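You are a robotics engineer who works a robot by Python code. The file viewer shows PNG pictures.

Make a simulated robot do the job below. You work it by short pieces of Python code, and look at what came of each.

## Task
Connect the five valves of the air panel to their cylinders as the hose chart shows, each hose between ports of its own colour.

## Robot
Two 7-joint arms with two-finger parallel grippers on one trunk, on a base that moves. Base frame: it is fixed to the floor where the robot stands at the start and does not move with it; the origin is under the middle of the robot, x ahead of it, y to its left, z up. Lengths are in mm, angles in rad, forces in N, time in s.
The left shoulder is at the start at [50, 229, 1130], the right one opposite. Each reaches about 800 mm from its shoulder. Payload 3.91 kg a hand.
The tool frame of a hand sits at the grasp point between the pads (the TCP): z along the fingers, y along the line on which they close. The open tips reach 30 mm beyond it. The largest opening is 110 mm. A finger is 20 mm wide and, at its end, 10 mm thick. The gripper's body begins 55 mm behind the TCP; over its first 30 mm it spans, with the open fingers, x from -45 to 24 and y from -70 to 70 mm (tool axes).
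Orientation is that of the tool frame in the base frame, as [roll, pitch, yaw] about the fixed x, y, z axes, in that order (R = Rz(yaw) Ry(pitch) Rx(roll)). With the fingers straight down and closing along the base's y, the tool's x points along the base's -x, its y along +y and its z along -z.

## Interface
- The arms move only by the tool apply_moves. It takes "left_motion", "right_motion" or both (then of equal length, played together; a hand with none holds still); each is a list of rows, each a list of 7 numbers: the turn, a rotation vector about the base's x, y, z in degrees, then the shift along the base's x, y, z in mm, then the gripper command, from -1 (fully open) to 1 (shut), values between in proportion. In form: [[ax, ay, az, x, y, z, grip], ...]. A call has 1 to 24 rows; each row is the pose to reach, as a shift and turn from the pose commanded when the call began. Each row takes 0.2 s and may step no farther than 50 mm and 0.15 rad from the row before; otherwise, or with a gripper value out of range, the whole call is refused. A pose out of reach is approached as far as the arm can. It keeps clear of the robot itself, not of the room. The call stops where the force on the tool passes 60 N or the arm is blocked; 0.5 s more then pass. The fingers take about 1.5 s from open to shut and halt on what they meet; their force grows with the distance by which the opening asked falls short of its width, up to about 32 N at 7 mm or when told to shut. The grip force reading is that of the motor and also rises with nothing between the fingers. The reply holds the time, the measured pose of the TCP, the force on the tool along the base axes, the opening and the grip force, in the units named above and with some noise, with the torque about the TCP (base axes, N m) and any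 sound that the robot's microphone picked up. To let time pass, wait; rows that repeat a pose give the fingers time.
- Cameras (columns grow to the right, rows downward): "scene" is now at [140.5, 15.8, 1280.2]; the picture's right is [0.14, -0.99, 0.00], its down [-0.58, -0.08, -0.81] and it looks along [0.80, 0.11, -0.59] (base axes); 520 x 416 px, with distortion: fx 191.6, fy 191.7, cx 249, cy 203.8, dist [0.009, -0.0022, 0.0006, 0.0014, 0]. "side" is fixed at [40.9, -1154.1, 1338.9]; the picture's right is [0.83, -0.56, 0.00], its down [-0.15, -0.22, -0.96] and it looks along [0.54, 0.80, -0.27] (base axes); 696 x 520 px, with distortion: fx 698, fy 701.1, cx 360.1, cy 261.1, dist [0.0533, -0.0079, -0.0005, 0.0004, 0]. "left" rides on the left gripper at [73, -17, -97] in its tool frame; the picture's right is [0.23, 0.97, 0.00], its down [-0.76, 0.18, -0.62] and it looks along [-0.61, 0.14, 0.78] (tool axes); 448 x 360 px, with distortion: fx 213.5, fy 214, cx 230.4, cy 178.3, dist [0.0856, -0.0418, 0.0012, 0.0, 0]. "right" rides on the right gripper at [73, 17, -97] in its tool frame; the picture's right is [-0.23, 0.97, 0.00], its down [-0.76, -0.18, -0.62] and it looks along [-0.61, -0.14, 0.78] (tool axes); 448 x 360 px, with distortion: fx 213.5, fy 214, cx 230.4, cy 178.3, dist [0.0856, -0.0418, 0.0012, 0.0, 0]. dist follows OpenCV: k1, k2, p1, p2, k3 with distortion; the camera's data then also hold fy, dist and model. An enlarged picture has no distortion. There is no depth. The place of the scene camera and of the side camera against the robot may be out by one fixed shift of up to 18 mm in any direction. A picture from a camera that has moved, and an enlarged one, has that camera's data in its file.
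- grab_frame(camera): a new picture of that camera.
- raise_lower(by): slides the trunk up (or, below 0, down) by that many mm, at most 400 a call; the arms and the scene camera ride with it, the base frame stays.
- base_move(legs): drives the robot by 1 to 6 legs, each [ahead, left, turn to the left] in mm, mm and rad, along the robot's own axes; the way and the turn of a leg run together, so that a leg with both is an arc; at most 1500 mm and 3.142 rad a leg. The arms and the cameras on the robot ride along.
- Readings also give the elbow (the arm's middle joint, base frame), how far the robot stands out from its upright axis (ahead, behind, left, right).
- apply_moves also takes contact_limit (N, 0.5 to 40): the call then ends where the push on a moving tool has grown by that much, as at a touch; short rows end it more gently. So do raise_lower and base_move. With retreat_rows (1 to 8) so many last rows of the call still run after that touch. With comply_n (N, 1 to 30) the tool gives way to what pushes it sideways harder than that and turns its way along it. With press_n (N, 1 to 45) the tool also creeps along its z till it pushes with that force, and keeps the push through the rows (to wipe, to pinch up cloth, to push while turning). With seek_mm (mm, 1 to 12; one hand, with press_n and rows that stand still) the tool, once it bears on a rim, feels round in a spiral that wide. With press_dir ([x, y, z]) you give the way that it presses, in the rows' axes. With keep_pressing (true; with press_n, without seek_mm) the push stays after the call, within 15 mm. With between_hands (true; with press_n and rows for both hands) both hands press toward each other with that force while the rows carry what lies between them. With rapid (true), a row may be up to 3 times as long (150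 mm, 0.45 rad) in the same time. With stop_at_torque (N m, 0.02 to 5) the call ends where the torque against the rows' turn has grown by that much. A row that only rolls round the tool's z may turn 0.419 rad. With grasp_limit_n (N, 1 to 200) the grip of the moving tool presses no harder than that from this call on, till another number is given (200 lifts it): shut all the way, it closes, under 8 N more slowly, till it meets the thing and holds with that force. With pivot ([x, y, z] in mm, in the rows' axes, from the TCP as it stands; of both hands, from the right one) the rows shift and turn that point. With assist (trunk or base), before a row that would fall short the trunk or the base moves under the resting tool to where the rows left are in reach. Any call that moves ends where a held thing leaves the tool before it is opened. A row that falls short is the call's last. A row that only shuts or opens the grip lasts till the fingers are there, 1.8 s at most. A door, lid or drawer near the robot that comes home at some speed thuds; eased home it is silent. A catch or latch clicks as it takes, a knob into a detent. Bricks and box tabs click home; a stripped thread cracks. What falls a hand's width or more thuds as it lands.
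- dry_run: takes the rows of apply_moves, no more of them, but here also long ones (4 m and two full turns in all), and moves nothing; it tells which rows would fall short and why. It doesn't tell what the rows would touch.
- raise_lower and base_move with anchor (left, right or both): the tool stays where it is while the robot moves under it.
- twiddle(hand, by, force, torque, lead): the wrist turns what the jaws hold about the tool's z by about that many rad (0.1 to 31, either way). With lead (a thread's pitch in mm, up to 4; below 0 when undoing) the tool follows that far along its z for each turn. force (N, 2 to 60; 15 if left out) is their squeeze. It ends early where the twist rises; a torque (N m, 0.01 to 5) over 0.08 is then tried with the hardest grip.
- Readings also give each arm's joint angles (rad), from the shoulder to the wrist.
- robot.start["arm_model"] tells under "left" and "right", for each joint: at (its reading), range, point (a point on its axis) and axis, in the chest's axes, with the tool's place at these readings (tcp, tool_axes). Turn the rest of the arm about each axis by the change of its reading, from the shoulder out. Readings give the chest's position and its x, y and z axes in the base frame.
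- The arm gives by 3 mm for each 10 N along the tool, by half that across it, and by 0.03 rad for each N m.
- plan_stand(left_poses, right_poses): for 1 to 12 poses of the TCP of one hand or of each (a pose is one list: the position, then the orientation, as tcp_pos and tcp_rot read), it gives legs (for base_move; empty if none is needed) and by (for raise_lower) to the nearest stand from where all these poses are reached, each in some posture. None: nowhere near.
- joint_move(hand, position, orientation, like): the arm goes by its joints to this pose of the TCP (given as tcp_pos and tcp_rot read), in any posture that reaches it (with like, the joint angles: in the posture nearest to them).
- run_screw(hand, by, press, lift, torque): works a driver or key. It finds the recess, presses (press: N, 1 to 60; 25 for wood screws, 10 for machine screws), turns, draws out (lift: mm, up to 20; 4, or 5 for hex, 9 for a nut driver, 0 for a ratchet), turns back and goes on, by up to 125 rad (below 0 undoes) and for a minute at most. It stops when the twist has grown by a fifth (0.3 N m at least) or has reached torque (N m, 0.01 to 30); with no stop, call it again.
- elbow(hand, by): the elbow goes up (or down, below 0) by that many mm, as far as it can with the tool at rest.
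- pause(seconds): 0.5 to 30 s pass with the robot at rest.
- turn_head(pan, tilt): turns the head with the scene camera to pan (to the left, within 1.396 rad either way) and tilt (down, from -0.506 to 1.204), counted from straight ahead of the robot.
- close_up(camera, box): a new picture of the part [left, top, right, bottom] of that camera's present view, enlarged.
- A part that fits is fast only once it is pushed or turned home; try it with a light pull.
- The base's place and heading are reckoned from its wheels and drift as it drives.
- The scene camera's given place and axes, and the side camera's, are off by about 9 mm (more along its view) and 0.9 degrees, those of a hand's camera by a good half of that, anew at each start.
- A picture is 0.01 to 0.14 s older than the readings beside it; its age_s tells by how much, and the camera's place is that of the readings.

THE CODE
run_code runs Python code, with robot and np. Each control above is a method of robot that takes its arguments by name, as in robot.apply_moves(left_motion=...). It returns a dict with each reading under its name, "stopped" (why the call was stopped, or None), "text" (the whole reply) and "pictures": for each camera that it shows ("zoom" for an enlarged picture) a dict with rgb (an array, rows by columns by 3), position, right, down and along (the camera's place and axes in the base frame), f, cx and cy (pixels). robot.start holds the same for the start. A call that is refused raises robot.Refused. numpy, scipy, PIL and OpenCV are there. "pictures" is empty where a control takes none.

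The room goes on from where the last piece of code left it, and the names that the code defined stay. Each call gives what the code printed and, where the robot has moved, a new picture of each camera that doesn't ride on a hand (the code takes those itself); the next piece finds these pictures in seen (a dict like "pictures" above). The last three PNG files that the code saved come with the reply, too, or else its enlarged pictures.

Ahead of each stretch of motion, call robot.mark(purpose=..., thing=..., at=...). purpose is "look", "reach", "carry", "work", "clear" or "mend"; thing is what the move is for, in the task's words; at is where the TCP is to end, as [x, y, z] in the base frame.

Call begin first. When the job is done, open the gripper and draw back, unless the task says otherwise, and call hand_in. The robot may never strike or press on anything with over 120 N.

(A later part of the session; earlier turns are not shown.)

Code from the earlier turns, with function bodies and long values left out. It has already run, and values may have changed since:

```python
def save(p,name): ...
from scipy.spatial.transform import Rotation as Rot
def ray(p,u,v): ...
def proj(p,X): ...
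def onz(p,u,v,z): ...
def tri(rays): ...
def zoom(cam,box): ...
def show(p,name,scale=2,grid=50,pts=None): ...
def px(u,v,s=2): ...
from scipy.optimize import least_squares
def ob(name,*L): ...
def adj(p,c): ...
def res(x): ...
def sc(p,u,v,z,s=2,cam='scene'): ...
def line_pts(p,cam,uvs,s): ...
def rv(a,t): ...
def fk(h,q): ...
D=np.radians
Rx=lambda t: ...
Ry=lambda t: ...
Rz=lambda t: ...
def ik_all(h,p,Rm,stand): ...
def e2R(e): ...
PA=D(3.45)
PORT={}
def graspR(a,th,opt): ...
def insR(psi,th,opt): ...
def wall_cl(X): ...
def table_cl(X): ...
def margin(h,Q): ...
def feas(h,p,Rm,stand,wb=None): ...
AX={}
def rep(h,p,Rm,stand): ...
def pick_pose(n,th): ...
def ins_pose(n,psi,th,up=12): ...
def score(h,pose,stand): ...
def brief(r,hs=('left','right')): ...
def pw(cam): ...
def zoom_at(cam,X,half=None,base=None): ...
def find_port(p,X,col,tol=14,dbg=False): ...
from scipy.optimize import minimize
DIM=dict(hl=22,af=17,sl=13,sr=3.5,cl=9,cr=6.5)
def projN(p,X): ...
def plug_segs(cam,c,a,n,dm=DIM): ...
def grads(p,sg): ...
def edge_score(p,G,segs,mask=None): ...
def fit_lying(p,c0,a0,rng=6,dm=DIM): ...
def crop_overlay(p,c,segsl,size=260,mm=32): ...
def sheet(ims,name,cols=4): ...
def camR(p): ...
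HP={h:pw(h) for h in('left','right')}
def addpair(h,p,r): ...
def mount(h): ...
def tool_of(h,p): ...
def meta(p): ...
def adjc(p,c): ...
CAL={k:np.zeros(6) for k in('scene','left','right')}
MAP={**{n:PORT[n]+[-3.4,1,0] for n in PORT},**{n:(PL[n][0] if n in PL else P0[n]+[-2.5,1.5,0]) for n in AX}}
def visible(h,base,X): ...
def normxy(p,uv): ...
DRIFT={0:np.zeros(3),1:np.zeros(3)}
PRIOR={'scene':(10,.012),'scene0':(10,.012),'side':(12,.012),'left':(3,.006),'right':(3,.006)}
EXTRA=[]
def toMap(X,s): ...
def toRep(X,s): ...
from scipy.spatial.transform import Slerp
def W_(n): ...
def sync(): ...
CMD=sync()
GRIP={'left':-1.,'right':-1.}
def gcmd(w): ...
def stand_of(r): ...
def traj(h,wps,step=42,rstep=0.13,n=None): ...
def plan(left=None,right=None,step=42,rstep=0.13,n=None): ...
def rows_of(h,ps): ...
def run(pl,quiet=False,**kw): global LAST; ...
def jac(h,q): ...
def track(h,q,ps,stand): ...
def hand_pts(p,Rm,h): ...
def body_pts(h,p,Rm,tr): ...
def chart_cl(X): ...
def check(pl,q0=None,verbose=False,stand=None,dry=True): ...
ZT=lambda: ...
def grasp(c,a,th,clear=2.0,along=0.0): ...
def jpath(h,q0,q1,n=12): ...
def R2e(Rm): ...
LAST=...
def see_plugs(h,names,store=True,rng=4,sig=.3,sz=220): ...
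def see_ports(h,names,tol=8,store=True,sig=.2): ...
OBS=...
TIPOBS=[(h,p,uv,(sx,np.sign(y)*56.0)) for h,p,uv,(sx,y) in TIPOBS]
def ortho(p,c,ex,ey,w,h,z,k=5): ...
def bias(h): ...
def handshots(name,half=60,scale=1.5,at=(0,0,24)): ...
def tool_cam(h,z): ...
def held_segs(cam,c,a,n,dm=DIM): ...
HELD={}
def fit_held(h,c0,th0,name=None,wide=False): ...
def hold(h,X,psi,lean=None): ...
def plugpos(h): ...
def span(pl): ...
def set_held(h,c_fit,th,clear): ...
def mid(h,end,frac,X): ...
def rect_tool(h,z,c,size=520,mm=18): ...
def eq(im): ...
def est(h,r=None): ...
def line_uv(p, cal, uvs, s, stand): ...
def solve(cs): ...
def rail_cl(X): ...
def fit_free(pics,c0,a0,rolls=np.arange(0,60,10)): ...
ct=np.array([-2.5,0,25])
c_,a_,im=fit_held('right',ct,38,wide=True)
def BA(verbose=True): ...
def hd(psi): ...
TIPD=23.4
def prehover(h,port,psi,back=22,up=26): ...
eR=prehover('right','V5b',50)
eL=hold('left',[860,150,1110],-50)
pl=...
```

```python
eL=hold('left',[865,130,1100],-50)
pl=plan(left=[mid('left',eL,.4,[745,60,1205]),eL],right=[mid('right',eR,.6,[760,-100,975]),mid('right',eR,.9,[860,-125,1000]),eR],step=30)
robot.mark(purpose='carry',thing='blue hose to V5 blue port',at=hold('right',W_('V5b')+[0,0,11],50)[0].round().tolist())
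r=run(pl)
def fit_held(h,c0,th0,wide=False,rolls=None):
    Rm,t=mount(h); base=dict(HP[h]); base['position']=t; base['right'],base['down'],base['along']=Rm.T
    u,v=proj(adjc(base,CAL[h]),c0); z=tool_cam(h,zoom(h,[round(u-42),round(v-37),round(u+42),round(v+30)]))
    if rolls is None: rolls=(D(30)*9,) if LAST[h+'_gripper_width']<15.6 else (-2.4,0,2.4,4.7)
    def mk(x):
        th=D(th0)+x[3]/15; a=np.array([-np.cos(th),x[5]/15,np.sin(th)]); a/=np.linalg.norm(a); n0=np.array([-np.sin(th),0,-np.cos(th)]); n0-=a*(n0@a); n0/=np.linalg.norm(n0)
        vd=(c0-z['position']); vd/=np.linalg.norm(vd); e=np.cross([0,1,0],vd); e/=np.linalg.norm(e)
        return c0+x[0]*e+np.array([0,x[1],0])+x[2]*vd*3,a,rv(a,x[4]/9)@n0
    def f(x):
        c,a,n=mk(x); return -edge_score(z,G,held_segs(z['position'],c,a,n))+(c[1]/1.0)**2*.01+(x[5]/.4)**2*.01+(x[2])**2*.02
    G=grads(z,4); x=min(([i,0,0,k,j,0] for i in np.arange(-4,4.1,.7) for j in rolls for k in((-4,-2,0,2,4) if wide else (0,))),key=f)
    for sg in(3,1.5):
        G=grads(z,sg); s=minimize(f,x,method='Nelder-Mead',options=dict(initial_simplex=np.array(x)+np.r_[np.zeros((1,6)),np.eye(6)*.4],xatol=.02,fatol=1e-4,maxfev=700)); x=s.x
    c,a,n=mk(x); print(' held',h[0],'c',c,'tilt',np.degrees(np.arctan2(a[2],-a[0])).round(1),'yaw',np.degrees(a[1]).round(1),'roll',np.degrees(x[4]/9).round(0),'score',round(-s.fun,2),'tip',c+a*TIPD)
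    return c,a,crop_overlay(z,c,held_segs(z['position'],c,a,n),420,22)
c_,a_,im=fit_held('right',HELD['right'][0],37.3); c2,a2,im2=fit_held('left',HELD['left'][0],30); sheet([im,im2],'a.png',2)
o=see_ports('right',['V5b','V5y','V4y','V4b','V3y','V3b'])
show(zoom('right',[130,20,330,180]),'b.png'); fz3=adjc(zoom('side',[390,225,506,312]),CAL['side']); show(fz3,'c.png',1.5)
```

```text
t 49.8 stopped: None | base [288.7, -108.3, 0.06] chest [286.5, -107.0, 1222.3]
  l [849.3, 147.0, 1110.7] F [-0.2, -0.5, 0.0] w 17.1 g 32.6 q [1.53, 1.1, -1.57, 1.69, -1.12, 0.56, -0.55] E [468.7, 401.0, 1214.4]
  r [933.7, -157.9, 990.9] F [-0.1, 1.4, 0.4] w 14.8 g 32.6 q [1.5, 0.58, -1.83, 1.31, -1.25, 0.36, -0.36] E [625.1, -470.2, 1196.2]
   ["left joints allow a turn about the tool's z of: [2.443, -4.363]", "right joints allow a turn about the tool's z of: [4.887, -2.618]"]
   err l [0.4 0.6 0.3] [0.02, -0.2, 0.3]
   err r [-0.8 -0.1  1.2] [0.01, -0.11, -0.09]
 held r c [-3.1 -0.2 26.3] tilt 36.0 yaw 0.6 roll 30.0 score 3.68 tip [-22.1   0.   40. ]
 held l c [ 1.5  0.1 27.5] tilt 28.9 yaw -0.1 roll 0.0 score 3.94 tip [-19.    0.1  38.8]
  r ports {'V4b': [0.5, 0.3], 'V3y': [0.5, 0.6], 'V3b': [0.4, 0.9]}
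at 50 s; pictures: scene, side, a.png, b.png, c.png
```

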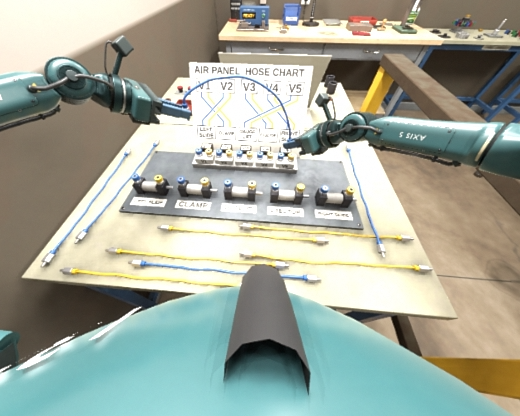

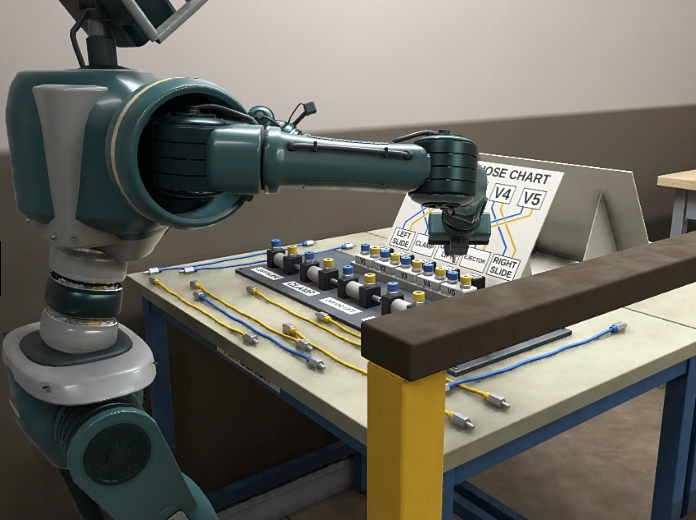

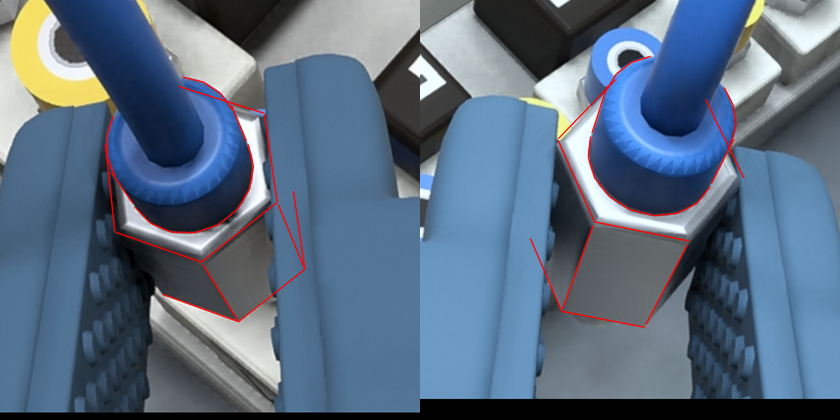

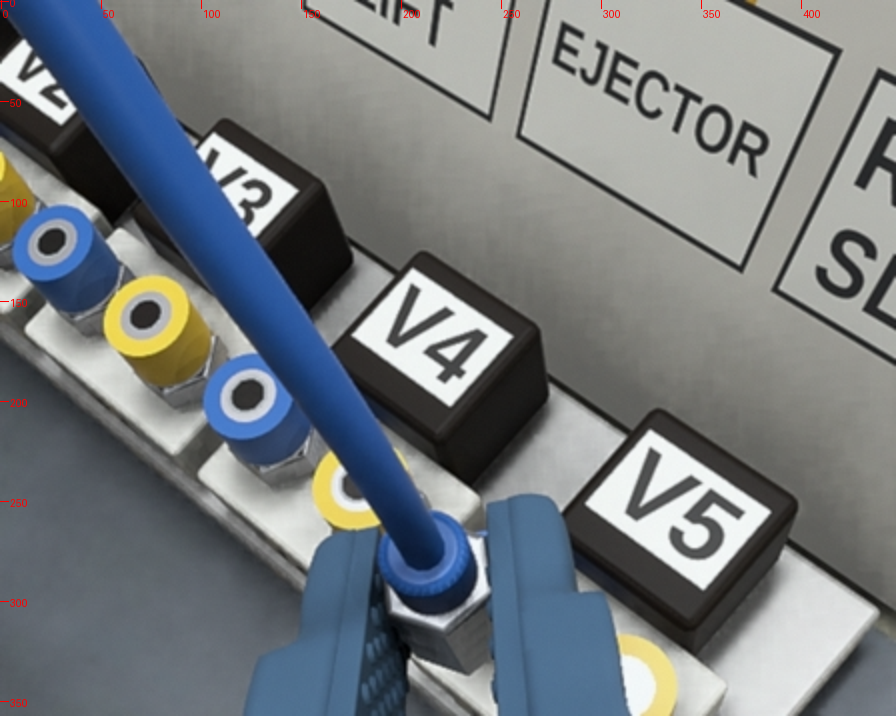

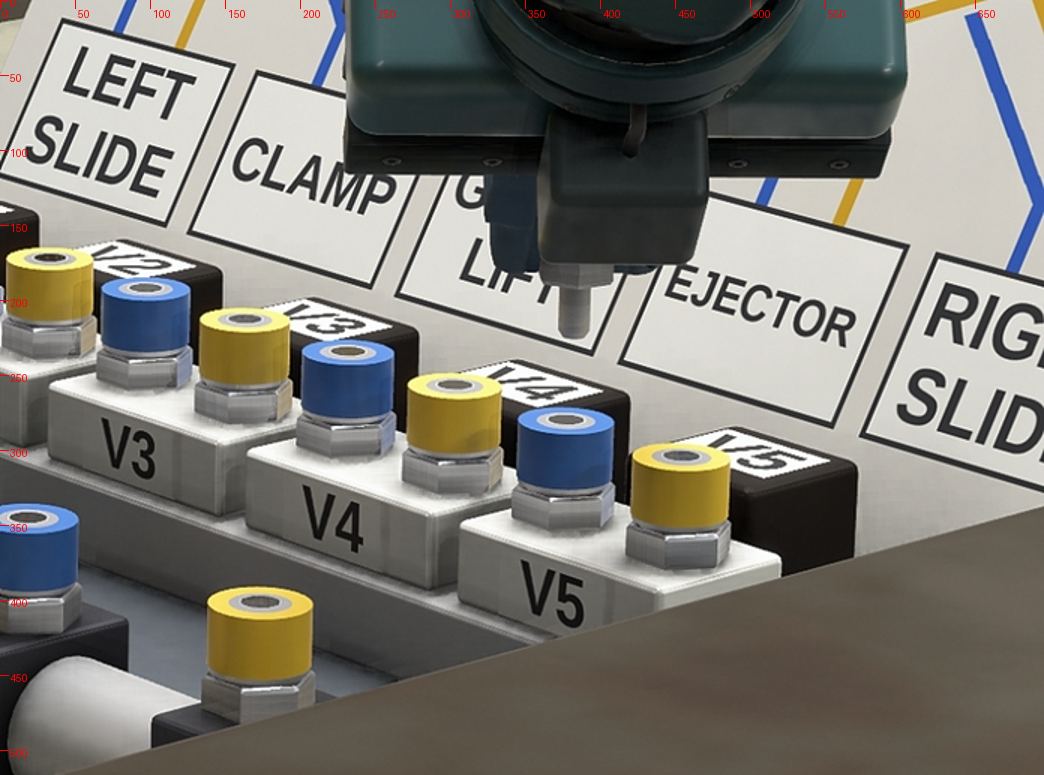

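```python
HELD['right']=(np.array([-2.8,0,25.8]),np.array([-np.cos(D(36.5)),0,np.sin(D(36.5))]))
T,Rt=est('right'); tipw=T+Rt@(HELD['right'][0]+HELD['right'][1]*TIPD)
pr=projN(fz3,[tipw,W_('V5b')]); obs_=np.array([px(575,335,1.5),px(566,419,1.5)]); s=fz3['f']/((tipw-fz3['position'])@fz3['along'])
print('side: tip error (right,down) mm',((obs_[0]-obs_[1])-(pr[0]-pr[1]))/s, 'port offs',(obs_[1]-pr[1])/s)
def cam_corr(h,o):
    """shift to add to a map target so that it matches what this hand's camera sees, in commanded coordinates"""
    d=np.mean([o[n]-W_(n) for n in o],axis=0); a=tool_of(h,HP[h])
    dR=Rot.from_matrix(CMD[h][1]@a[1].T).as_matrix(); X=np.mean([o[n] for n in o],axis=0); Xc=CMD[h][0]+dR@(X-a[0])
    cam=CMD[h][0]+dR@(HP[h]['position']-a[0]); Xc=cam+(Xc-cam)*(X[2]-cam[2])/(Xc[2]-cam[2])
    return Xc-(X-d)
dc=cam_corr('right',o); print('corr',dc)
dc=0.6*dc+0.4*(CMD['right'][0]-T)*[1,1,0]; print(dc)
P=W_('V5b')+dc
r=run(plan(right=[hold('right',P-hd(50)*4+[0,0,TIPD+12],50),hold('right',P+[0,0,TIPD+4],50)],step=15),quiet=True)
r=run({'right':[hold('right',P+[0,0,TIPD+z],50) for z in(0,-4,-8,-11)]},contact_limit=6)
T,Rt=est('right'); print('tip rel port',T+Rt@(HELD['right'][0]+HELD['right'][1]*TIPD)-W_('V5b'))
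fz3=adjc(zoom('side',[390,225,506,312]),CAL['side']); show(fz3,'c.png',1.5)
c_,a_,im=fit_held('right',HELD['right'][0],36.5); sheet([im],'a.png',1)
```

```text
side: tip error (right,down) mm [0.3 0.2] port offs [-1.5  0.7]
corr [ 0.7 -0.5  0. ]
[ 0.8 -0.5  0. ]
t 52.4 stopped: stopped in row 4 (right hand): the force on the tool changed by as much as was asked; the commanded pose now lies on the row's line, as far along as the tool got | base [288.7, -108.4, 0.06] chest [286.9, -107.0, 1222.1]
  r [948.3, -141.1, 958.9] F [0.2, 0.0, -2.7] w 14.8 g 32.4 q [1.39, 0.49, -1.76, 1.16, -1.21, 0.36, -0.48] E [633.3, -442.9, 1165.5]
   ["right joints allow a turn about the tool's z of: [4.887, -2.443]", "stopped in row 4 (right hand): the force on the tool changed by as much as was asked; the commanded pose now lies on the row's line, as far along as the tool got"]
   err r [-0.7  1.2  4.6] [0.03, 0.12, -0.11]
tip rel port [ 0.4  0.8 -6.6]
 held r c [-3.2 -0.2 26.2] tilt 35.7 yaw 0.6 roll 30.0 score 3.89 tip [-22.2   0.   39.9]
at 52 s; pictures: scene, side, c.png, a.png
```

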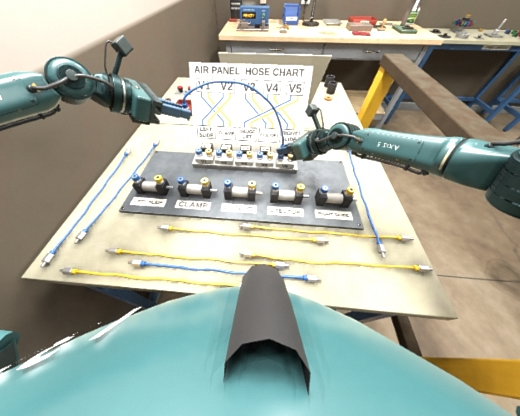

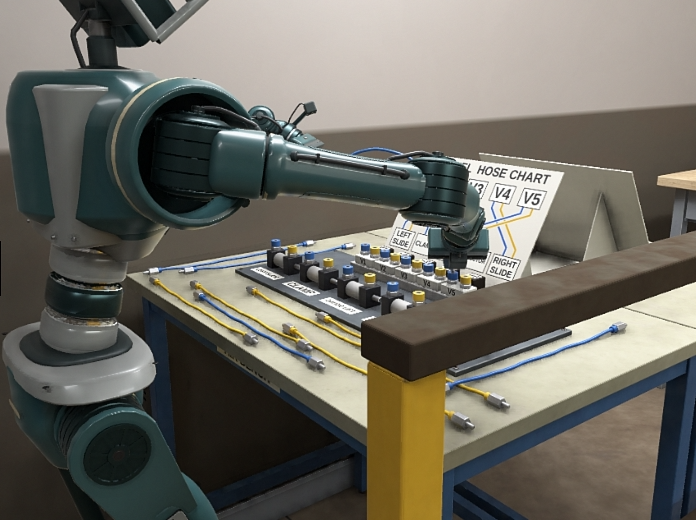

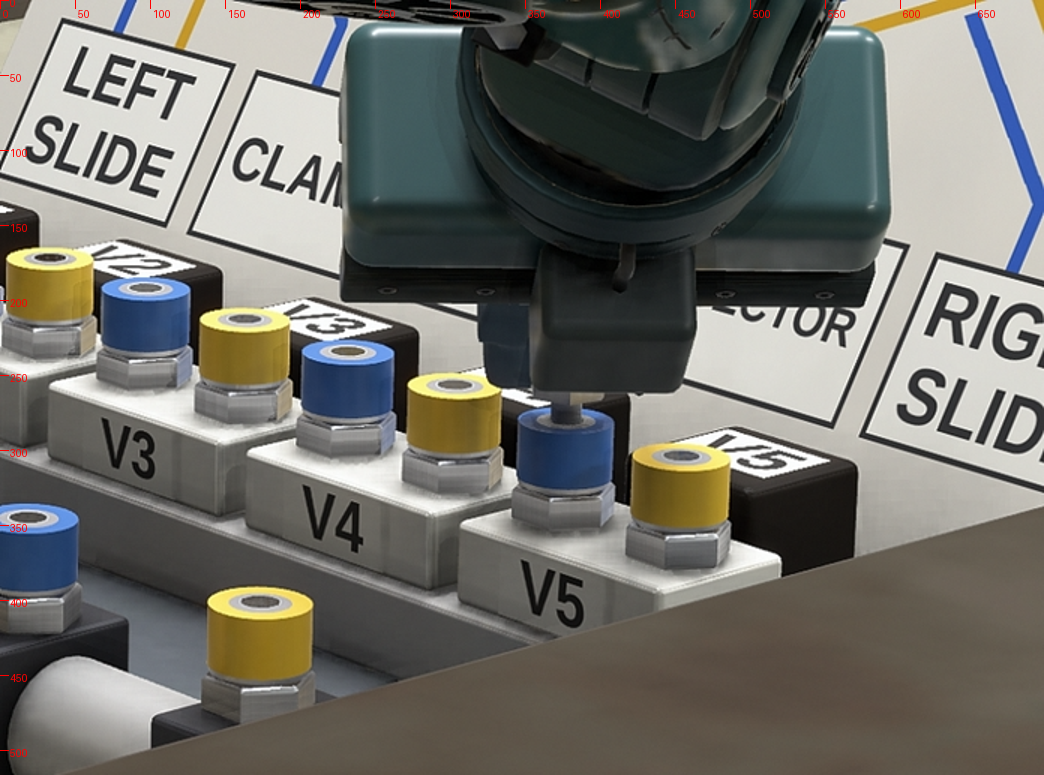

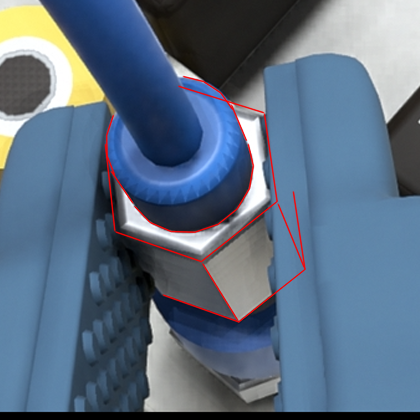

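```python
robot.mark(purpose='work',thing='push blue plug home in V5 blue port',at=hold('right',W_('V5b')+[0,0,11],50)[0].round().tolist())
p0,R0=CMD['right']
r=run({'right':[(p0+[0,0,-z],R0,1.0) for z in(3,6,8,10)]},contact_limit=28)
T,Rt=est('right'); print('tip rel port',T+Rt@(HELD['right'][0]+HELD['right'][1]*TIPD)-W_('V5b'),LAST['right_torque'])
fz3=adjc(zoom('side',[390,225,506,312]),CAL['side']); show(fz3,'c.png',1.5)
c_,a_,im=fit_held('right',HELD['right'][0],36.5); sheet([im],'a.png',1)
S2=pw('scene'); show(zoom_at('scene',W_('V5b'),base=adjc(S2,CAL['scene'])),'b.png')
```

```text
t 53.4 stopped: None | base [288.7, -108.4, 0.06] chest [286.4, -106.3, 1221.7]
  r [946.7, -140.4, 957.7] F [-2.6, -0.3, 9.4] w 14.8 g 31.7 q [1.37, 0.49, -1.74, 1.16, -1.2, 0.35, -0.51] E [635.0, -443.8, 1161.9]
   ["right joints allow a turn about the tool's z of: [5.061, -2.443]"]
   err r [-0.7  0.2  9.2] [0.67, -0.4, -0.04]
tip rel port [-0.3  1.8 -7.3] [0.13, 0.02, 0.06]
 held r c [-3.1 -0.2 26.1] tilt 35.7 yaw 0.5 roll 30.0 score 3.78 tip [-22.1  -0.   39.8]
at 53 s; pictures: scene, side, c.png, a.png, b.png
```

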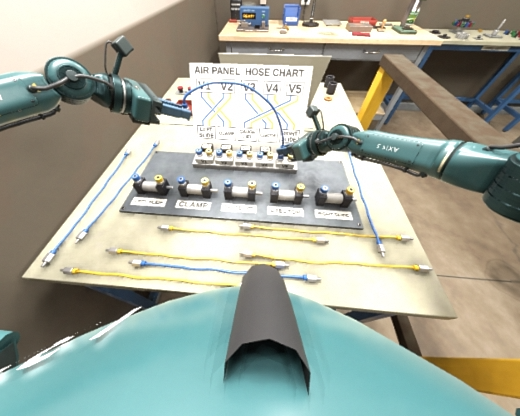

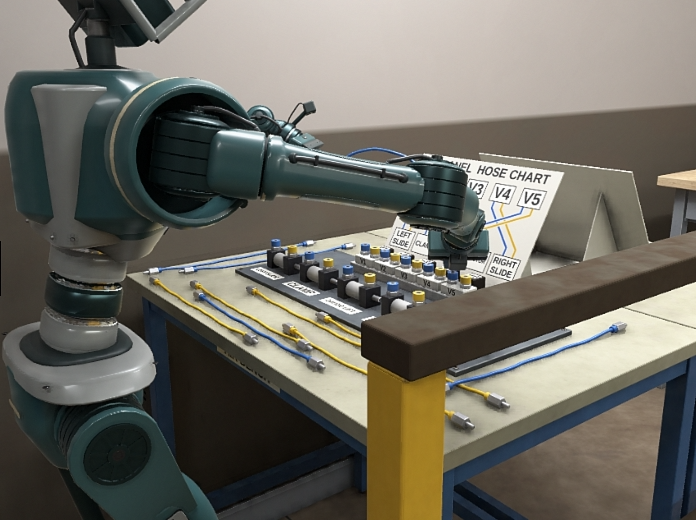

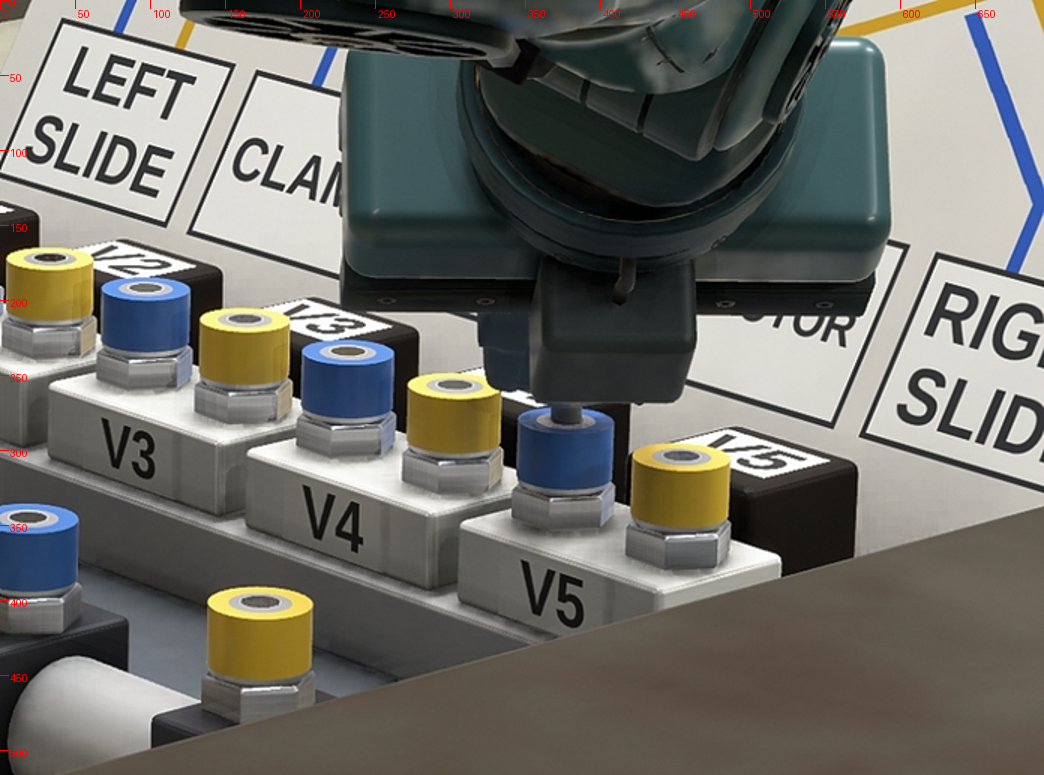

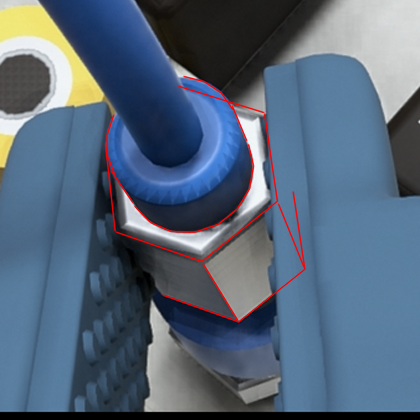

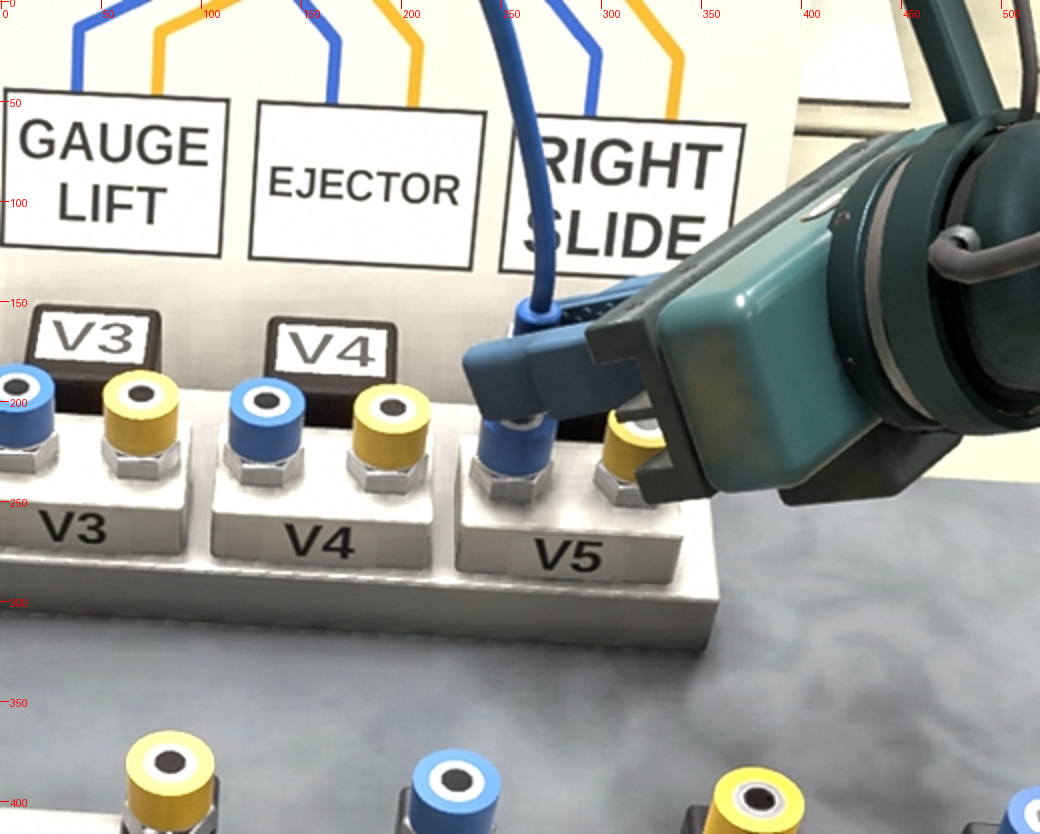

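```python
def press(h,n,rows=6,**kw):
    global LAST
    r=robot.apply_moves(**{h+'_motion':[[0,0,0,0,0,0,GRIP[h]]]*rows},press_n=n,press_dir=[0,0,-1],**kw); LAST=r; sync(); brief(r,[h]); CMD[h]=est(h); return r
r=press('right',22,rows=6)
T,Rt=est('right'); print('tip rel port',T+Rt@(HELD['right'][0]+HELD['right'][1]*TIPD)-W_('V5b'),LAST['right_torque'])
fz3=adjc(zoom('side',[390,225,506,312]),CAL['side']); show(fz3,'c.png',1.5)
c_,a_,im=fit_held('right',HELD['right'][0],36.5); sheet([im],'a.png',1)
```

```text
t 54.9 stopped: None | base [288.7, -108.4, 0.06] chest [284.5, -107.3, 1222.0]
  r [946.7, -141.9, 951.4] F [-5.8, -2.0, 21.9] w 14.8 g 32.2 q [1.34, 0.49, -1.72, 1.14, -1.19, 0.35, -0.55] E [633.2, -445.2, 1154.9]
   ["right joints allow a turn about the tool's z of: [5.061, -2.443]", 'heard: snap']
tip rel port [  0.8   0.7 -13.8] [0.14, 0.04, 0.12]
 held r c [-3.3 -0.4 26.5] tilt 35.7 yaw -0.1 roll 30.0 score 3.87 tip [-22.3  -0.5  40.1]
at 55 s; pictures: scene, side, c.png, a.png
```

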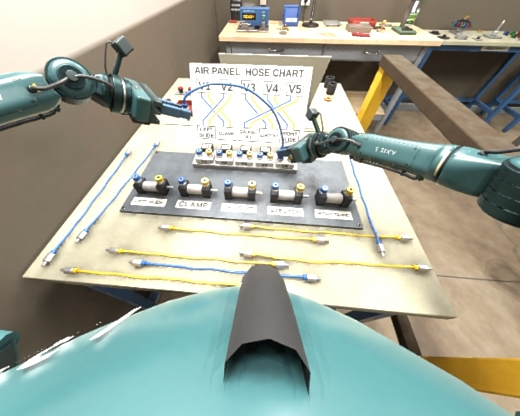

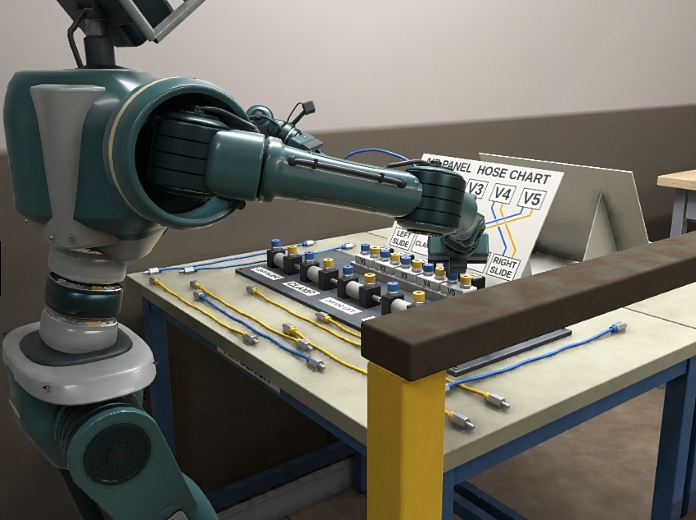

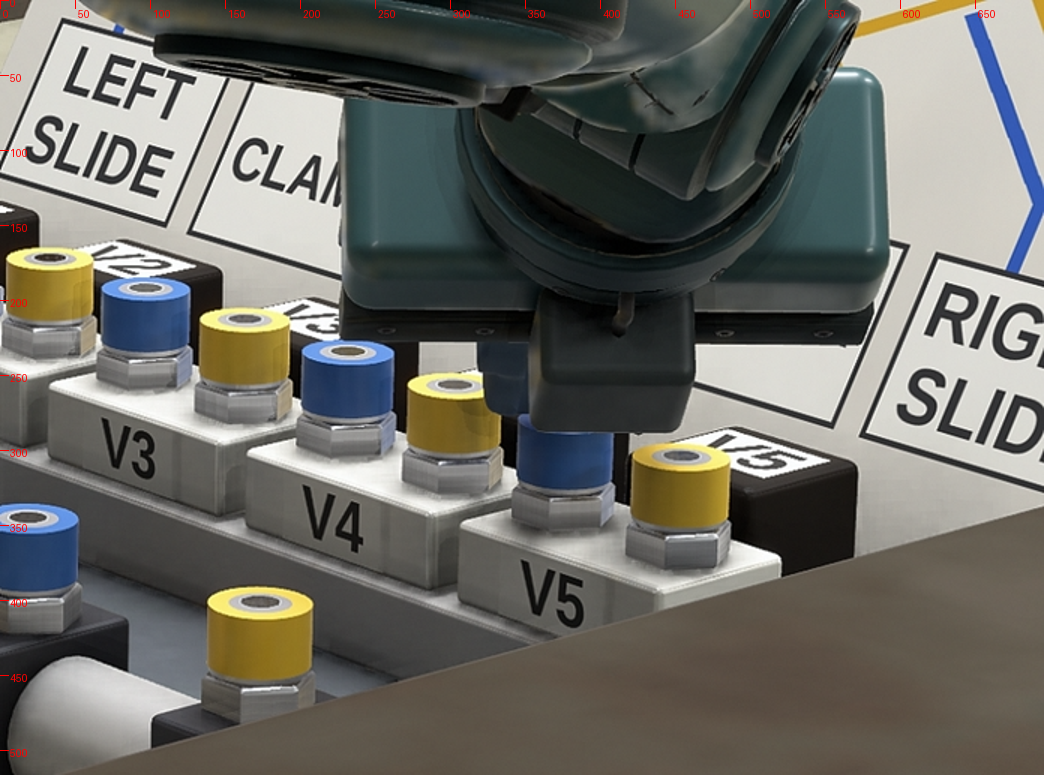

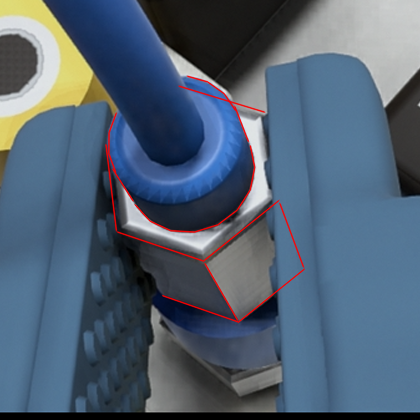

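```python
def tug(h,n=6,rows=4):
    global LAST
    z0=est(h)[0][2]
    r=robot.apply_moves(**{h+'_motion':[[0,0,0,0,0,0,GRIP[h]]]*rows},press_n=n,press_dir=[0,0,1]); LAST=r; sync(); brief(r,[h]); CMD[h]=est(h); print('   rose',round(CMD[h][0][2]-z0,1)); return r
robot.mark(purpose='work',thing='light pull on the plug in V5 blue port',at=CMD['right'][0].round().tolist())
r=tug('right')
T,Rt=est('right'); print('tip rel port',T+Rt@(HELD['right'][0]+HELD['right'][1]*TIPD)-W_('V5b'),LAST['right_torque'])
```

```text
t 56.1 stopped: None | base [288.8, -108.3, 0.06] chest [288.7, -106.5, 1220.8]
  r [947.3, -141.4, 952.5] F [3.0, 3.1, -10.5] w 14.8 g 32.1 q [1.37, 0.48, -1.75, 1.16, -1.22, 0.36, -0.49] E [635.1, -443.9, 1163.2]
   ["right joints allow a turn about the tool's z of: [5.061, -2.443]"]
   rose 1.8
tip rel port [ -0.    0.6 -12.6] [0.02, 0.03, 0.01]
at 56 s; pictures: scene, side
```

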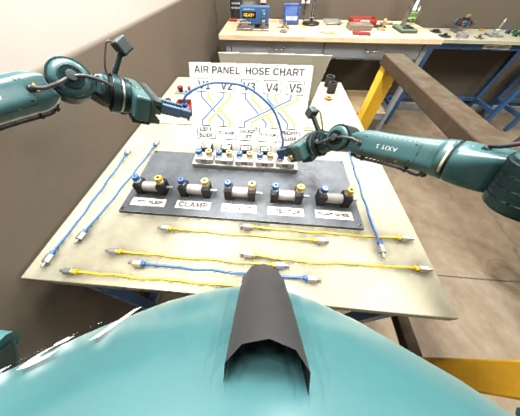

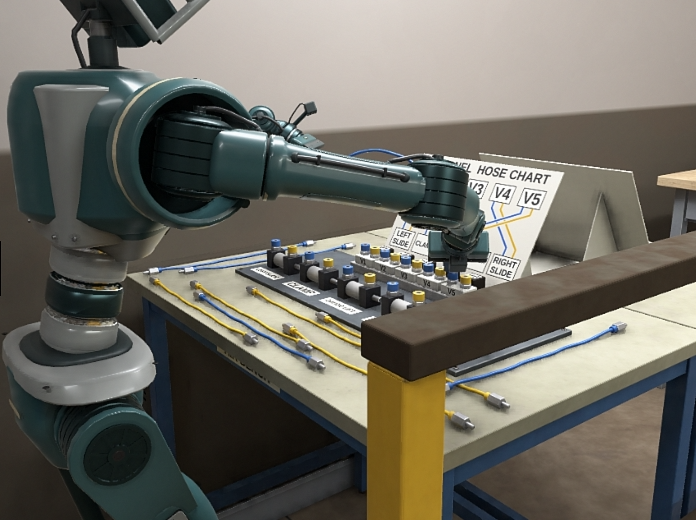

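```python
AFH=DIM['af']/2
ZT=lambda: np.mean([MAP[n][2] for n in AX])-AFH
def grasp(c,a,th,clear=1.5,roll=0.0,below=9.0):
    """TCP pose at a lying plug: low fingertip corner 'clear' above the surface, far corner 'below' mm past the hex centre toward the stem"""
    t=D(th); Rm=graspR(a,t,'B'); corner=c+a*(below-20*np.cos(t))+[0,0,-AFH+clear]
    p=corner-Rm@[10,0,30]; Rr=rv(a,D(roll)); return c+Rr@(p-c),Rr@Rm
for th in(20,30,38,45):
    p,Rm=grasp(W_('H4R'),AX['H4R'],th); ct=Rm.T@(W_('H4R')-p); t=D(th); dep=AFH-1.5
    print(th,ct,'axis inside pad from/to (along, + to stem)',round(9-20*np.cos(t)-dep*np.tan(t),1),round(9-20*np.cos(t)+min(dep/np.tan(t),20/np.cos(t)-dep*np.tan(t)),1))
def release(h,w=30,back=40,unload=6):
    p,Rm=CMD[h]; g=gcmd(w); p=p-[0,0,unload]
    return [(p,Rm,1.0),(p,Rm,g),(p,Rm,g)],(p-Rm[:,2]*back+[0,0,8],Rm,g)
def chain(pre,**kw):
    """fixed first rows (dict per hand), then a smooth plan from there"""
    keep=dict(CMD); kg=dict(GRIP); n=len(next(iter(pre.values())))
    for h,ps in pre.items(): CMD[h]=(ps[-1][0],ps[-1][1]); GRIP[h]=ps[-1][2]
    pl=plan(**kw); CMD.update(keep); GRIP.update(kg)
    return {h:(pre[h] if h in pre else [(CMD[h][0],CMD[h][1],GRIP[h])]*n)+ps for h,ps in pl.items()}
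pre,out=release('right')
gR=grasp(W_('H4R'),AX['H4R'],38)
HELD['left']=(np.array([2.2,0,26.6]),np.array([-np.cos(D(29.5)),0,np.sin(D(29.5))]))
eL=hold('left',W_('GLb')+[0,0,TIPD+22],-45)
Rmid=Slerp([0,1],Rot.from_matrix([out[1],gR[1]]))(.55).as_matrix()
pl=chain({'right':pre},left=[hold('left',[830,75,1045],-47),eL],right=[out,(np.array([770,-330,1060.]),Rmid,gcmd(32)),(gR[0]+[0,0,60],gR[1],gcmd(32))]); check(pl,verbose=True,dry=False)
```

```text
20 [-1.5 -0.  27. ] axis inside pad from/to (along, + to stem) -12.3 8.8
30 [-0.6 -0.  28.3] axis inside pad from/to (along, + to stem) -12.2 3.4
38 [ 0.5 -0.  28.8] axis inside pad from/to (along, + to stem) -12.0 1.9
45 [ 1.6  0.  28.9] axis inside pad from/to (along, + to stem) -11.9 1.6
rows 19 arm-arm 279@0
 l err 0.0 margin 0.34(j5@18) wall 51 rail 579 chart 135 chest 209 lowest 977 q_end [1.15, 0.99, -1.55, 1.98, -2.52, 0.38, 0.69] E [ 481.4  382.3 1143.9]
     [1.54, 1.1, -1.57, 1.69, -1.12, 0.56, -0.55] 0.0 [ 466.7  401.5 1215.2]
     [1.54, 1.1, -1.57, 1.69, -1.12, 0.56, -0.55] 0.0 [ 466.7  401.5 1215.2]
     [1.54, 1.1, -1.57, 1.69, -1.12, 0.56, -0.55] 0.0 [ 466.7  401.5 1215.2]
     [1.54, 1.1, -1.58, 1.71, -1.14, 0.54, -0.53] 0.0 [ 466.1  401.8 1215.2]
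     [1.54, 1.11, -1.61, 1.75, -1.19, 0.5, -0.47] 0.0 [ 465.2  402.3 1215.4]
     [1.55, 1.11, -1.64, 1.79, -1.25, 0.46, -0.4] 0.0 [ 464.9  402.5 1215.7]
     [1.56, 1.11, -1.68, 1.82, -1.32, 0.42, -0.33] 0.0 [ 465.2  402.3 1216.2]
     [1.56, 1.1, -1.72, 1.85, -1.41, 0.38, -0.24] 0.0 [ 466.2  401.8 1216.8]
     [1.57, 1.1, -1.75, 1.88, -1.51, 0.35, -0.13] 0.0 [ 467.9  400.9 1217.3]
     [1.57, 1.09, -1.79, 1.9, -1.63, 0.31, -0.01] 0.0 [ 470.2  399.7 1217.1]
     [1.56, 1.08, -1.8, 1.92, -1.77, 0.29, 0.13] 0.0 [ 472.7  398.4 1214.7]
     [1.53, 1.07, -1.79, 1.94, -1.91, 0.29, 0.26] 0.0 [ 474.9  397.  1209.1]
     [1.47, 1.06, -1.76, 1.96, -2.04, 0.3, 0.36] 0.0 [ 476.7  395.5 1200.8]
     [1.41, 1.05, -1.72, 1.97, -2.16, 0.31, 0.45] 0.0 [ 478.   393.8 1190.9]
     [1.35, 1.04, -1.67, 1.97, -2.26, 0.33, 0.52] 0.0 [ 479.1  391.8 1180.4]
     [1.29, 1.03, -1.63, 1.98, -2.35, 0.35, 0.58] 0.0 [ 480.1  389.4 1169.7]
     [1.23, 1.01, -1.6, 1.98, -2.43, 0.36, 0.63] 0.0 [ 480.8  386.7 1158.9]
     [1.17, 0.99, -1.56, 1.98, -2.5, 0.37, 0.67] 0.0 [ 481.3  383.6 1148.4]
     [1.15, 0.99, -1.55, 1.98, -2.52, 0.38, 0.69] 0.0 [ 481.4  382.3 1143.9]
 r err 0.1 margin 0.20(j3@17) wall 660 rail 58 chart 79 chest 186 lowest 948 q_end [1.81, 1.14, -2.35, 2.19, -2.13, 1.66, -0.43] E [ 510.4 -598.7 1241.3]
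     [1.36, 0.48, -1.75, 1.15, -1.21, 0.36, -0.51] 0.0 [ 635.8 -442.4 1158.1]
     [1.36, 0.48, -1.75, 1.15, -1.21, 0.36, -0.51] 0.0 [ 635.8 -442.4 1158.1]
     [1.36, 0.48, -1.75, 1.15, -1.21, 0.36, -0.51] 0.0 [ 635.8 -442.4 1158.1]
     [1.4, 0.53, -1.77, 1.22, -1.23, 0.35, -0.46] 0.0 [ 632.5 -456.1 1169.9]
     [1.5, 0.63, -1.84, 1.37, -1.28, 0.38, -0.36] 0.1 [ 622.4 -483.6 1197.5]
     [1.62, 0.69, -1.91, 1.46, -1.32, 0.5, -0.31] 0.1 [ 614.  -499.2 1226. ]
     [1.72, 0.74, -1.96, 1.55, -1.35, 0.63, -0.29] 0.0 [ 603.7 -512.3 1248.7]
     [1.81, 0.78, -1.99, 1.63, -1.36, 0.76, -0.29] 0.0 [ 592.7 -523.2 1267.2]
     [1.89, 0.82, -2.02, 1.69, -1.38, 0.89, -0.3] 0.0 [ 581.6 -532.4 1282.3]
     [1.96, 0.85, -2.05, 1.76, -1.39, 1.01, -0.32] 0.0 [ 570.6 -540.4 1294.4]
     [2.02, 0.88, -2.09, 1.82, -1.41, 1.13, -0.34] 0.0 [ 560.1 -547.6 1303.6]
     [2.07, 0.91, -2.12, 1.88, -1.44, 1.23, -0.36] 0.0 [ 550.  -554.5 1309.9]
     [2.11, 0.94, -2.17, 1.95, -1.48, 1.33, -0.38] 0.0 [ 540.7 -561.3 1312.7]
     [2.13, 0.97, -2.23, 2.01, -1.55, 1.4, -0.4] 0.0 [ 532.8 -568.1 1311.4]
     [2.13, 1.0, -2.29, 2.08, -1.65, 1.46, -0.41] 0.0 [ 526.5 -575.1 1305.1]
     [2.08, 1.04, -2.33, 2.14, -1.77, 1.52, -0.41] 0.0 [ 521.7 -582.7 1291.7]
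     [2.0, 1.08, -2.36, 2.18, -1.91, 1.58, -0.42] 0.1 [ 517.4 -590.  1273.1]
     [1.88, 1.12, -2.37, 2.19, -2.06, 1.63, -0.42] 0.1 [ 513.2 -595.9 1252.4]
     [1.81, 1.14, -2.35, 2.19, -2.13, 1.66, -0.43] 0.1 [ 510.4 -598.7 1241.3]
at 56 s; pictures: none, as the robot has not moved
```

```python
eL=hold('left',W_('GLb')+[0,0,TIPD+20],-52)
gR=grasp(W_('H4R'),AX['H4R'],38,below=10)
pl=chain({'right':pre},left=[hold('left',[830,75,1045],-50),eL],right=[out,(np.array([770,-330,1060.]),Rmid,gcmd(32)),(gR[0]+[0,0,60],gR[1],gcmd(32))])
robot.mark(purpose='carry',thing='blue hose to GAUGE LIFT blue port',at=hold('left',W_('GLb')+[0,0,11],-52)[0].round().tolist())
r=run(pl); CMD['right']=est('right')
c2,a2,im2=fit_held('left',HELD['left'][0],29.5)
o=see_ports('left',['GLb','GLy','EJb','EJy'])
o2,ims=see_plugs('right',['H4R'],sz=420); sheet([im2]+ims,'a.png',2)
show(zoom('left',[130,20,330,180]),'b.png'); fz3=adjc(zoom('side',[290,190,480,332]),CAL['side']); show(fz3,'c.png',1.5)
```

```text
t 60.6 stopped: None | base [288.7, -108.3, 0.06] chest [286.9, -106.6, 1221.6]
  l [788.0, 44.4, 978.8] F [0.1, -0.4, -1.1] w 17.1 g 32.4 q [1.27, 0.99, -1.7, 1.9, -2.13, 0.22, 0.3] E [487.6, 383.0, 1163.0]
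  r [643.0, -492.6, 944.7] F [-0.6, -0.3, 0.0] w 31.7 g 0.1 q [1.82, 1.16, -2.34, 2.19, -2.12, 1.66, -0.46] E [505.2, -602.7, 1241.4]
   ["left joints allow a turn about the tool's z of: [4.189, -3.84]", "right joints allow a turn about the tool's z of: [3.491, -2.618]"]
   err l [-0.4  0.3 -0.5] [0.09, -0.45, 0.17]
   err r [-0.2 -2.1  5.5] [0.6, 0.4, -0.05]
 held l c [ 1.4  0.2 27.7] tilt 29.0 yaw -0.2 roll 1.0 score 4.08 tip [-19.    0.1  39.1]
  l ports {'GLy': [-0.3, -0.5], 'EJb': [-0.3, -0.5], 'EJy': [-0.3, -0.6]}
  r H4R d [-0.7 -0.3] yaw 0.1
at 61 s; pictures: scene, side, a.png, b.png, c.png
```

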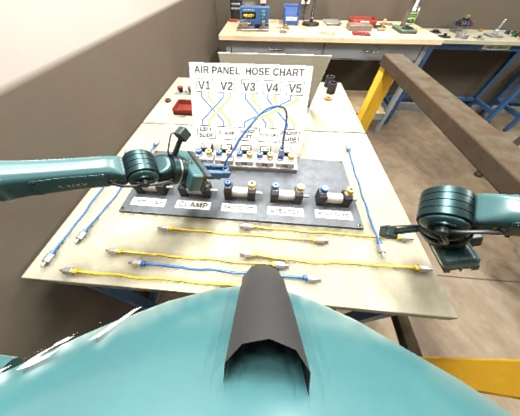

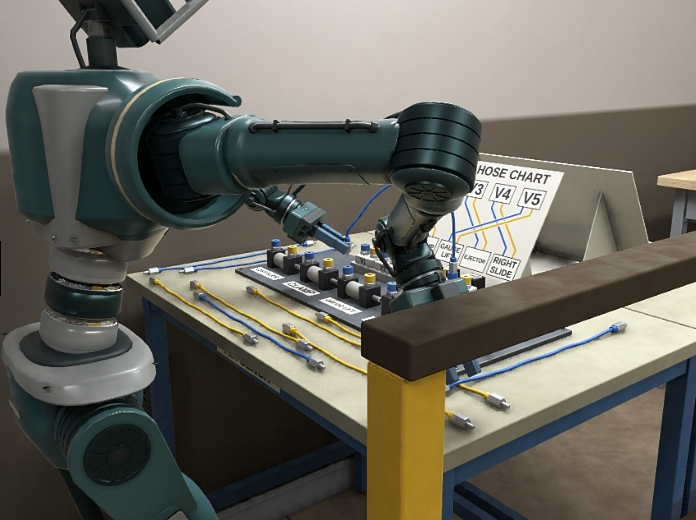

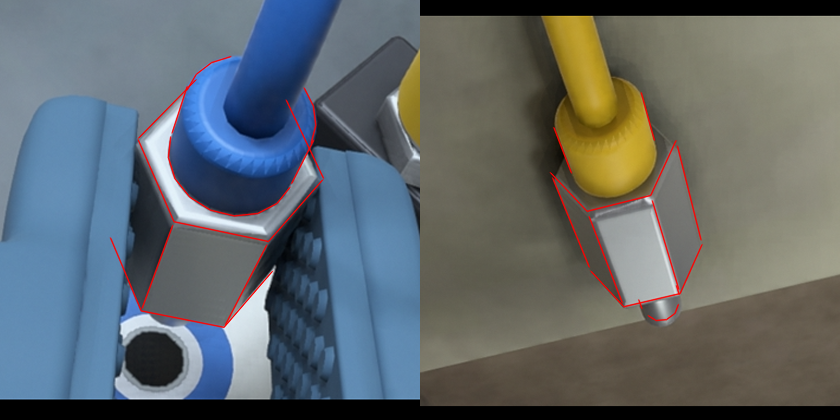

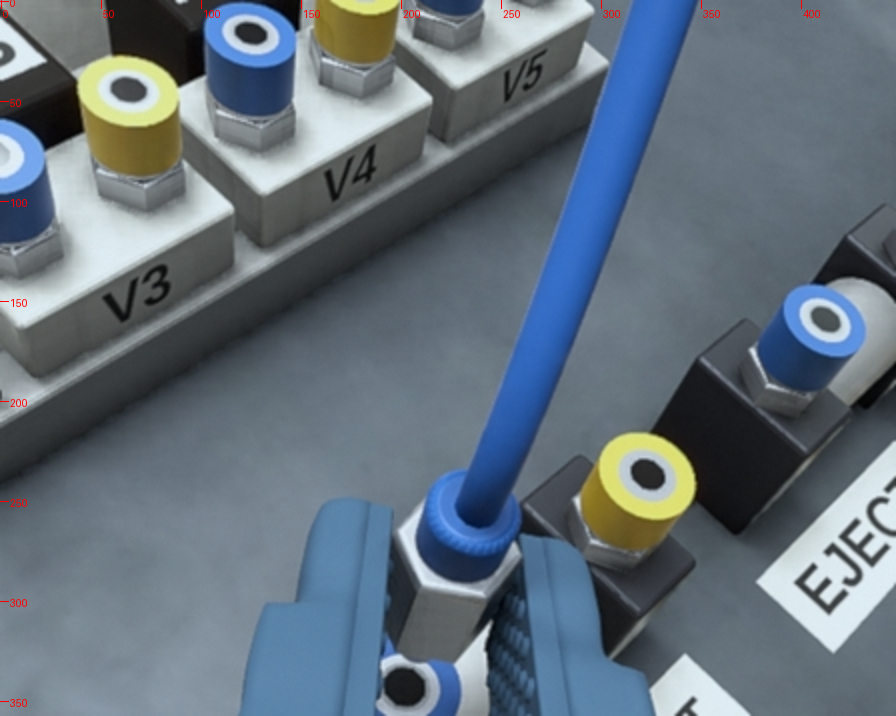

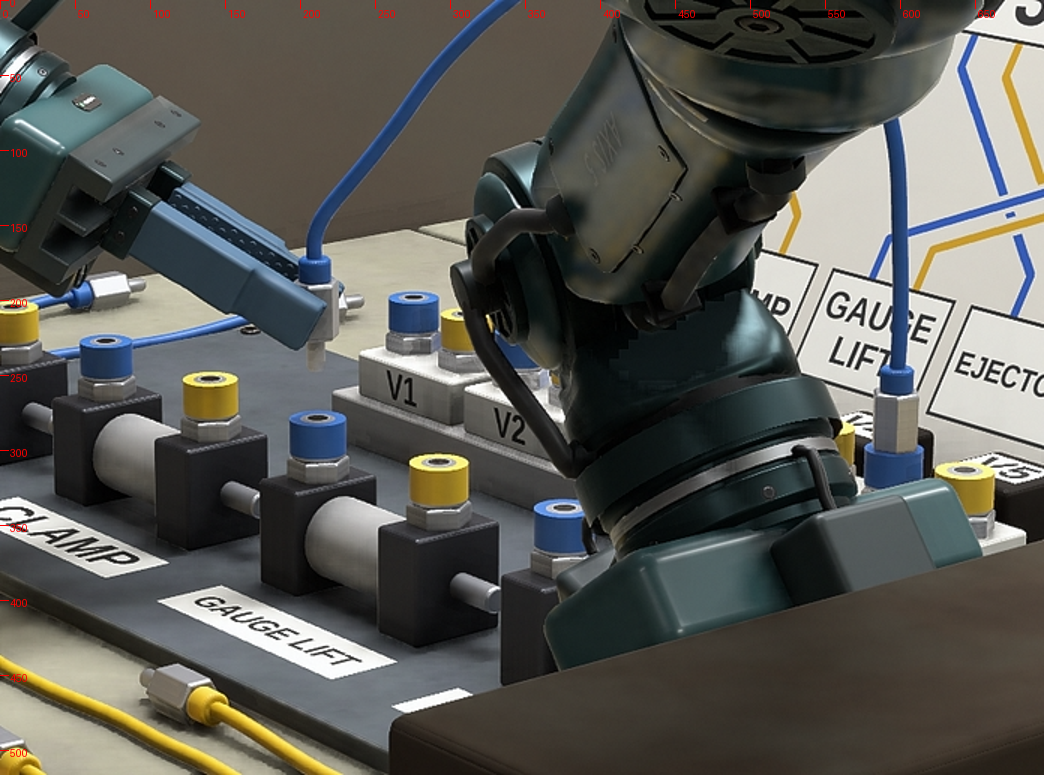

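```python
def tiprel(h,port):
    T,Rt=est(h); return T+Rt@(HELD[h][0]+HELD[h][1]*TIPD)-W_(port)
def insert(h,port,psi,o,force=22):
    T,Rt=est(h); dc=(CMD[h][0]-T)*[1,1,0]
    if o: dc=0.6*cam_corr(h,o)+0.4*dc
    print(' corr',dc); P=W_(port)+dc; z0=tiprel(h,port)[2]
    robot.mark(purpose='work',thing='push the plug home in port '+PNAME(port),at=hold(h,P+[0,0,11],psi)[0].round().tolist())
    zs=list(np.linspace(z0,-9,int(np.ceil((z0+9)/5))+1)[1:])
    r=run({h:[hold(h,P+[0,0,TIPD+z],psi) for z in zs]},contact_limit=6,quiet=True)
    t=tiprel(h,port); print(' tip rel',t)
    if t[2]>-3.5: print('ON THE RIM'); return False
    r=press(h,force,rows=7); t=tiprel(h,port); print(' tip rel',t); snap='snap' in r['text']
    if not snap: print('NO SNAP'); return False
    r=tug(h,5,3); t=tiprel(h,port); print(' tip rel',t)
    return t[2]<-10
def PNAME(p): return {'LS':'LEFT SLIDE','CL':'CLAMP','GL':'GAUGE LIFT','EJ':'EJECTOR','RS':'RIGHT SLIDE'}.get(p[:2],p[:2])+(' blue' if p[2]=='b' else ' yellow')
HELD['left']=(np.array([1.9,0,27.0]),np.array([-np.cos(D(29.3)),0,np.sin(D(29.3))]))
ok=insert('left','GLb',-52,o); print(ok)
c2,a2,im2=fit_held('left',HELD['left'][0],29.5); sheet([im2],'a.png',1)
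fz3=adjc(zoom('side',[290,230,406,317]),CAL['side']); show(fz3,'c.png',1.5)
```

```text
corr [-0.3 -1.   0. ]
t 62.5 stopped: stopped in row 6 (left hand): the force on the tool changed by as much as was asked; the commanded pose now lies on the row's line, as far along as the tool got | base [288.7, -108.4, 0.06] chest [287.1, -106.6, 1221.4]
  l [787.7, 44.5, 953.7] F [-0.7, 0.7, -4.2] w 17.1 g 32.1 q [1.19, 0.96, -1.66, 1.86, -2.18, 0.2, 0.3] E [487.2, 379.3, 1147.1]
   ["left joints allow a turn about the tool's z of: [4.014, -3.84]", "stopped in row 6 (left hand): the force on the tool changed by as much as was asked; the commanded pose now lies on the row's line, as far along as the tool got"]
   err l [ 0.5 -0.   4.1] [0.29, -0.02, 0.29]
 tip rel [ 0.1 -0.4 -5.5]
t 64.2 stopped: None | base [288.7, -108.3, 0.06] chest [285.1, -107.5, 1220.8]
  l [787.1, 44.6, 946.5] F [-5.1, 5.2, 21.5] w 17.1 g 32.1 q [1.14, 0.96, -1.64, 1.84, -2.21, 0.16, 0.29] E [484.4, 377.3, 1137.0]
   ["left joints allow a turn about the tool's z of: [4.014, -3.84]"]
 tip rel [  0.9  -0.6 -11.1]
NO SNAP
False
 held l c [ 1.5  0.2 27.5] tilt 28.8 yaw -0.2 roll 1.0 score 4.08 tip [-19.    0.1  38.8]
at 64 s; pictures: scene, side, a.png, c.png
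```

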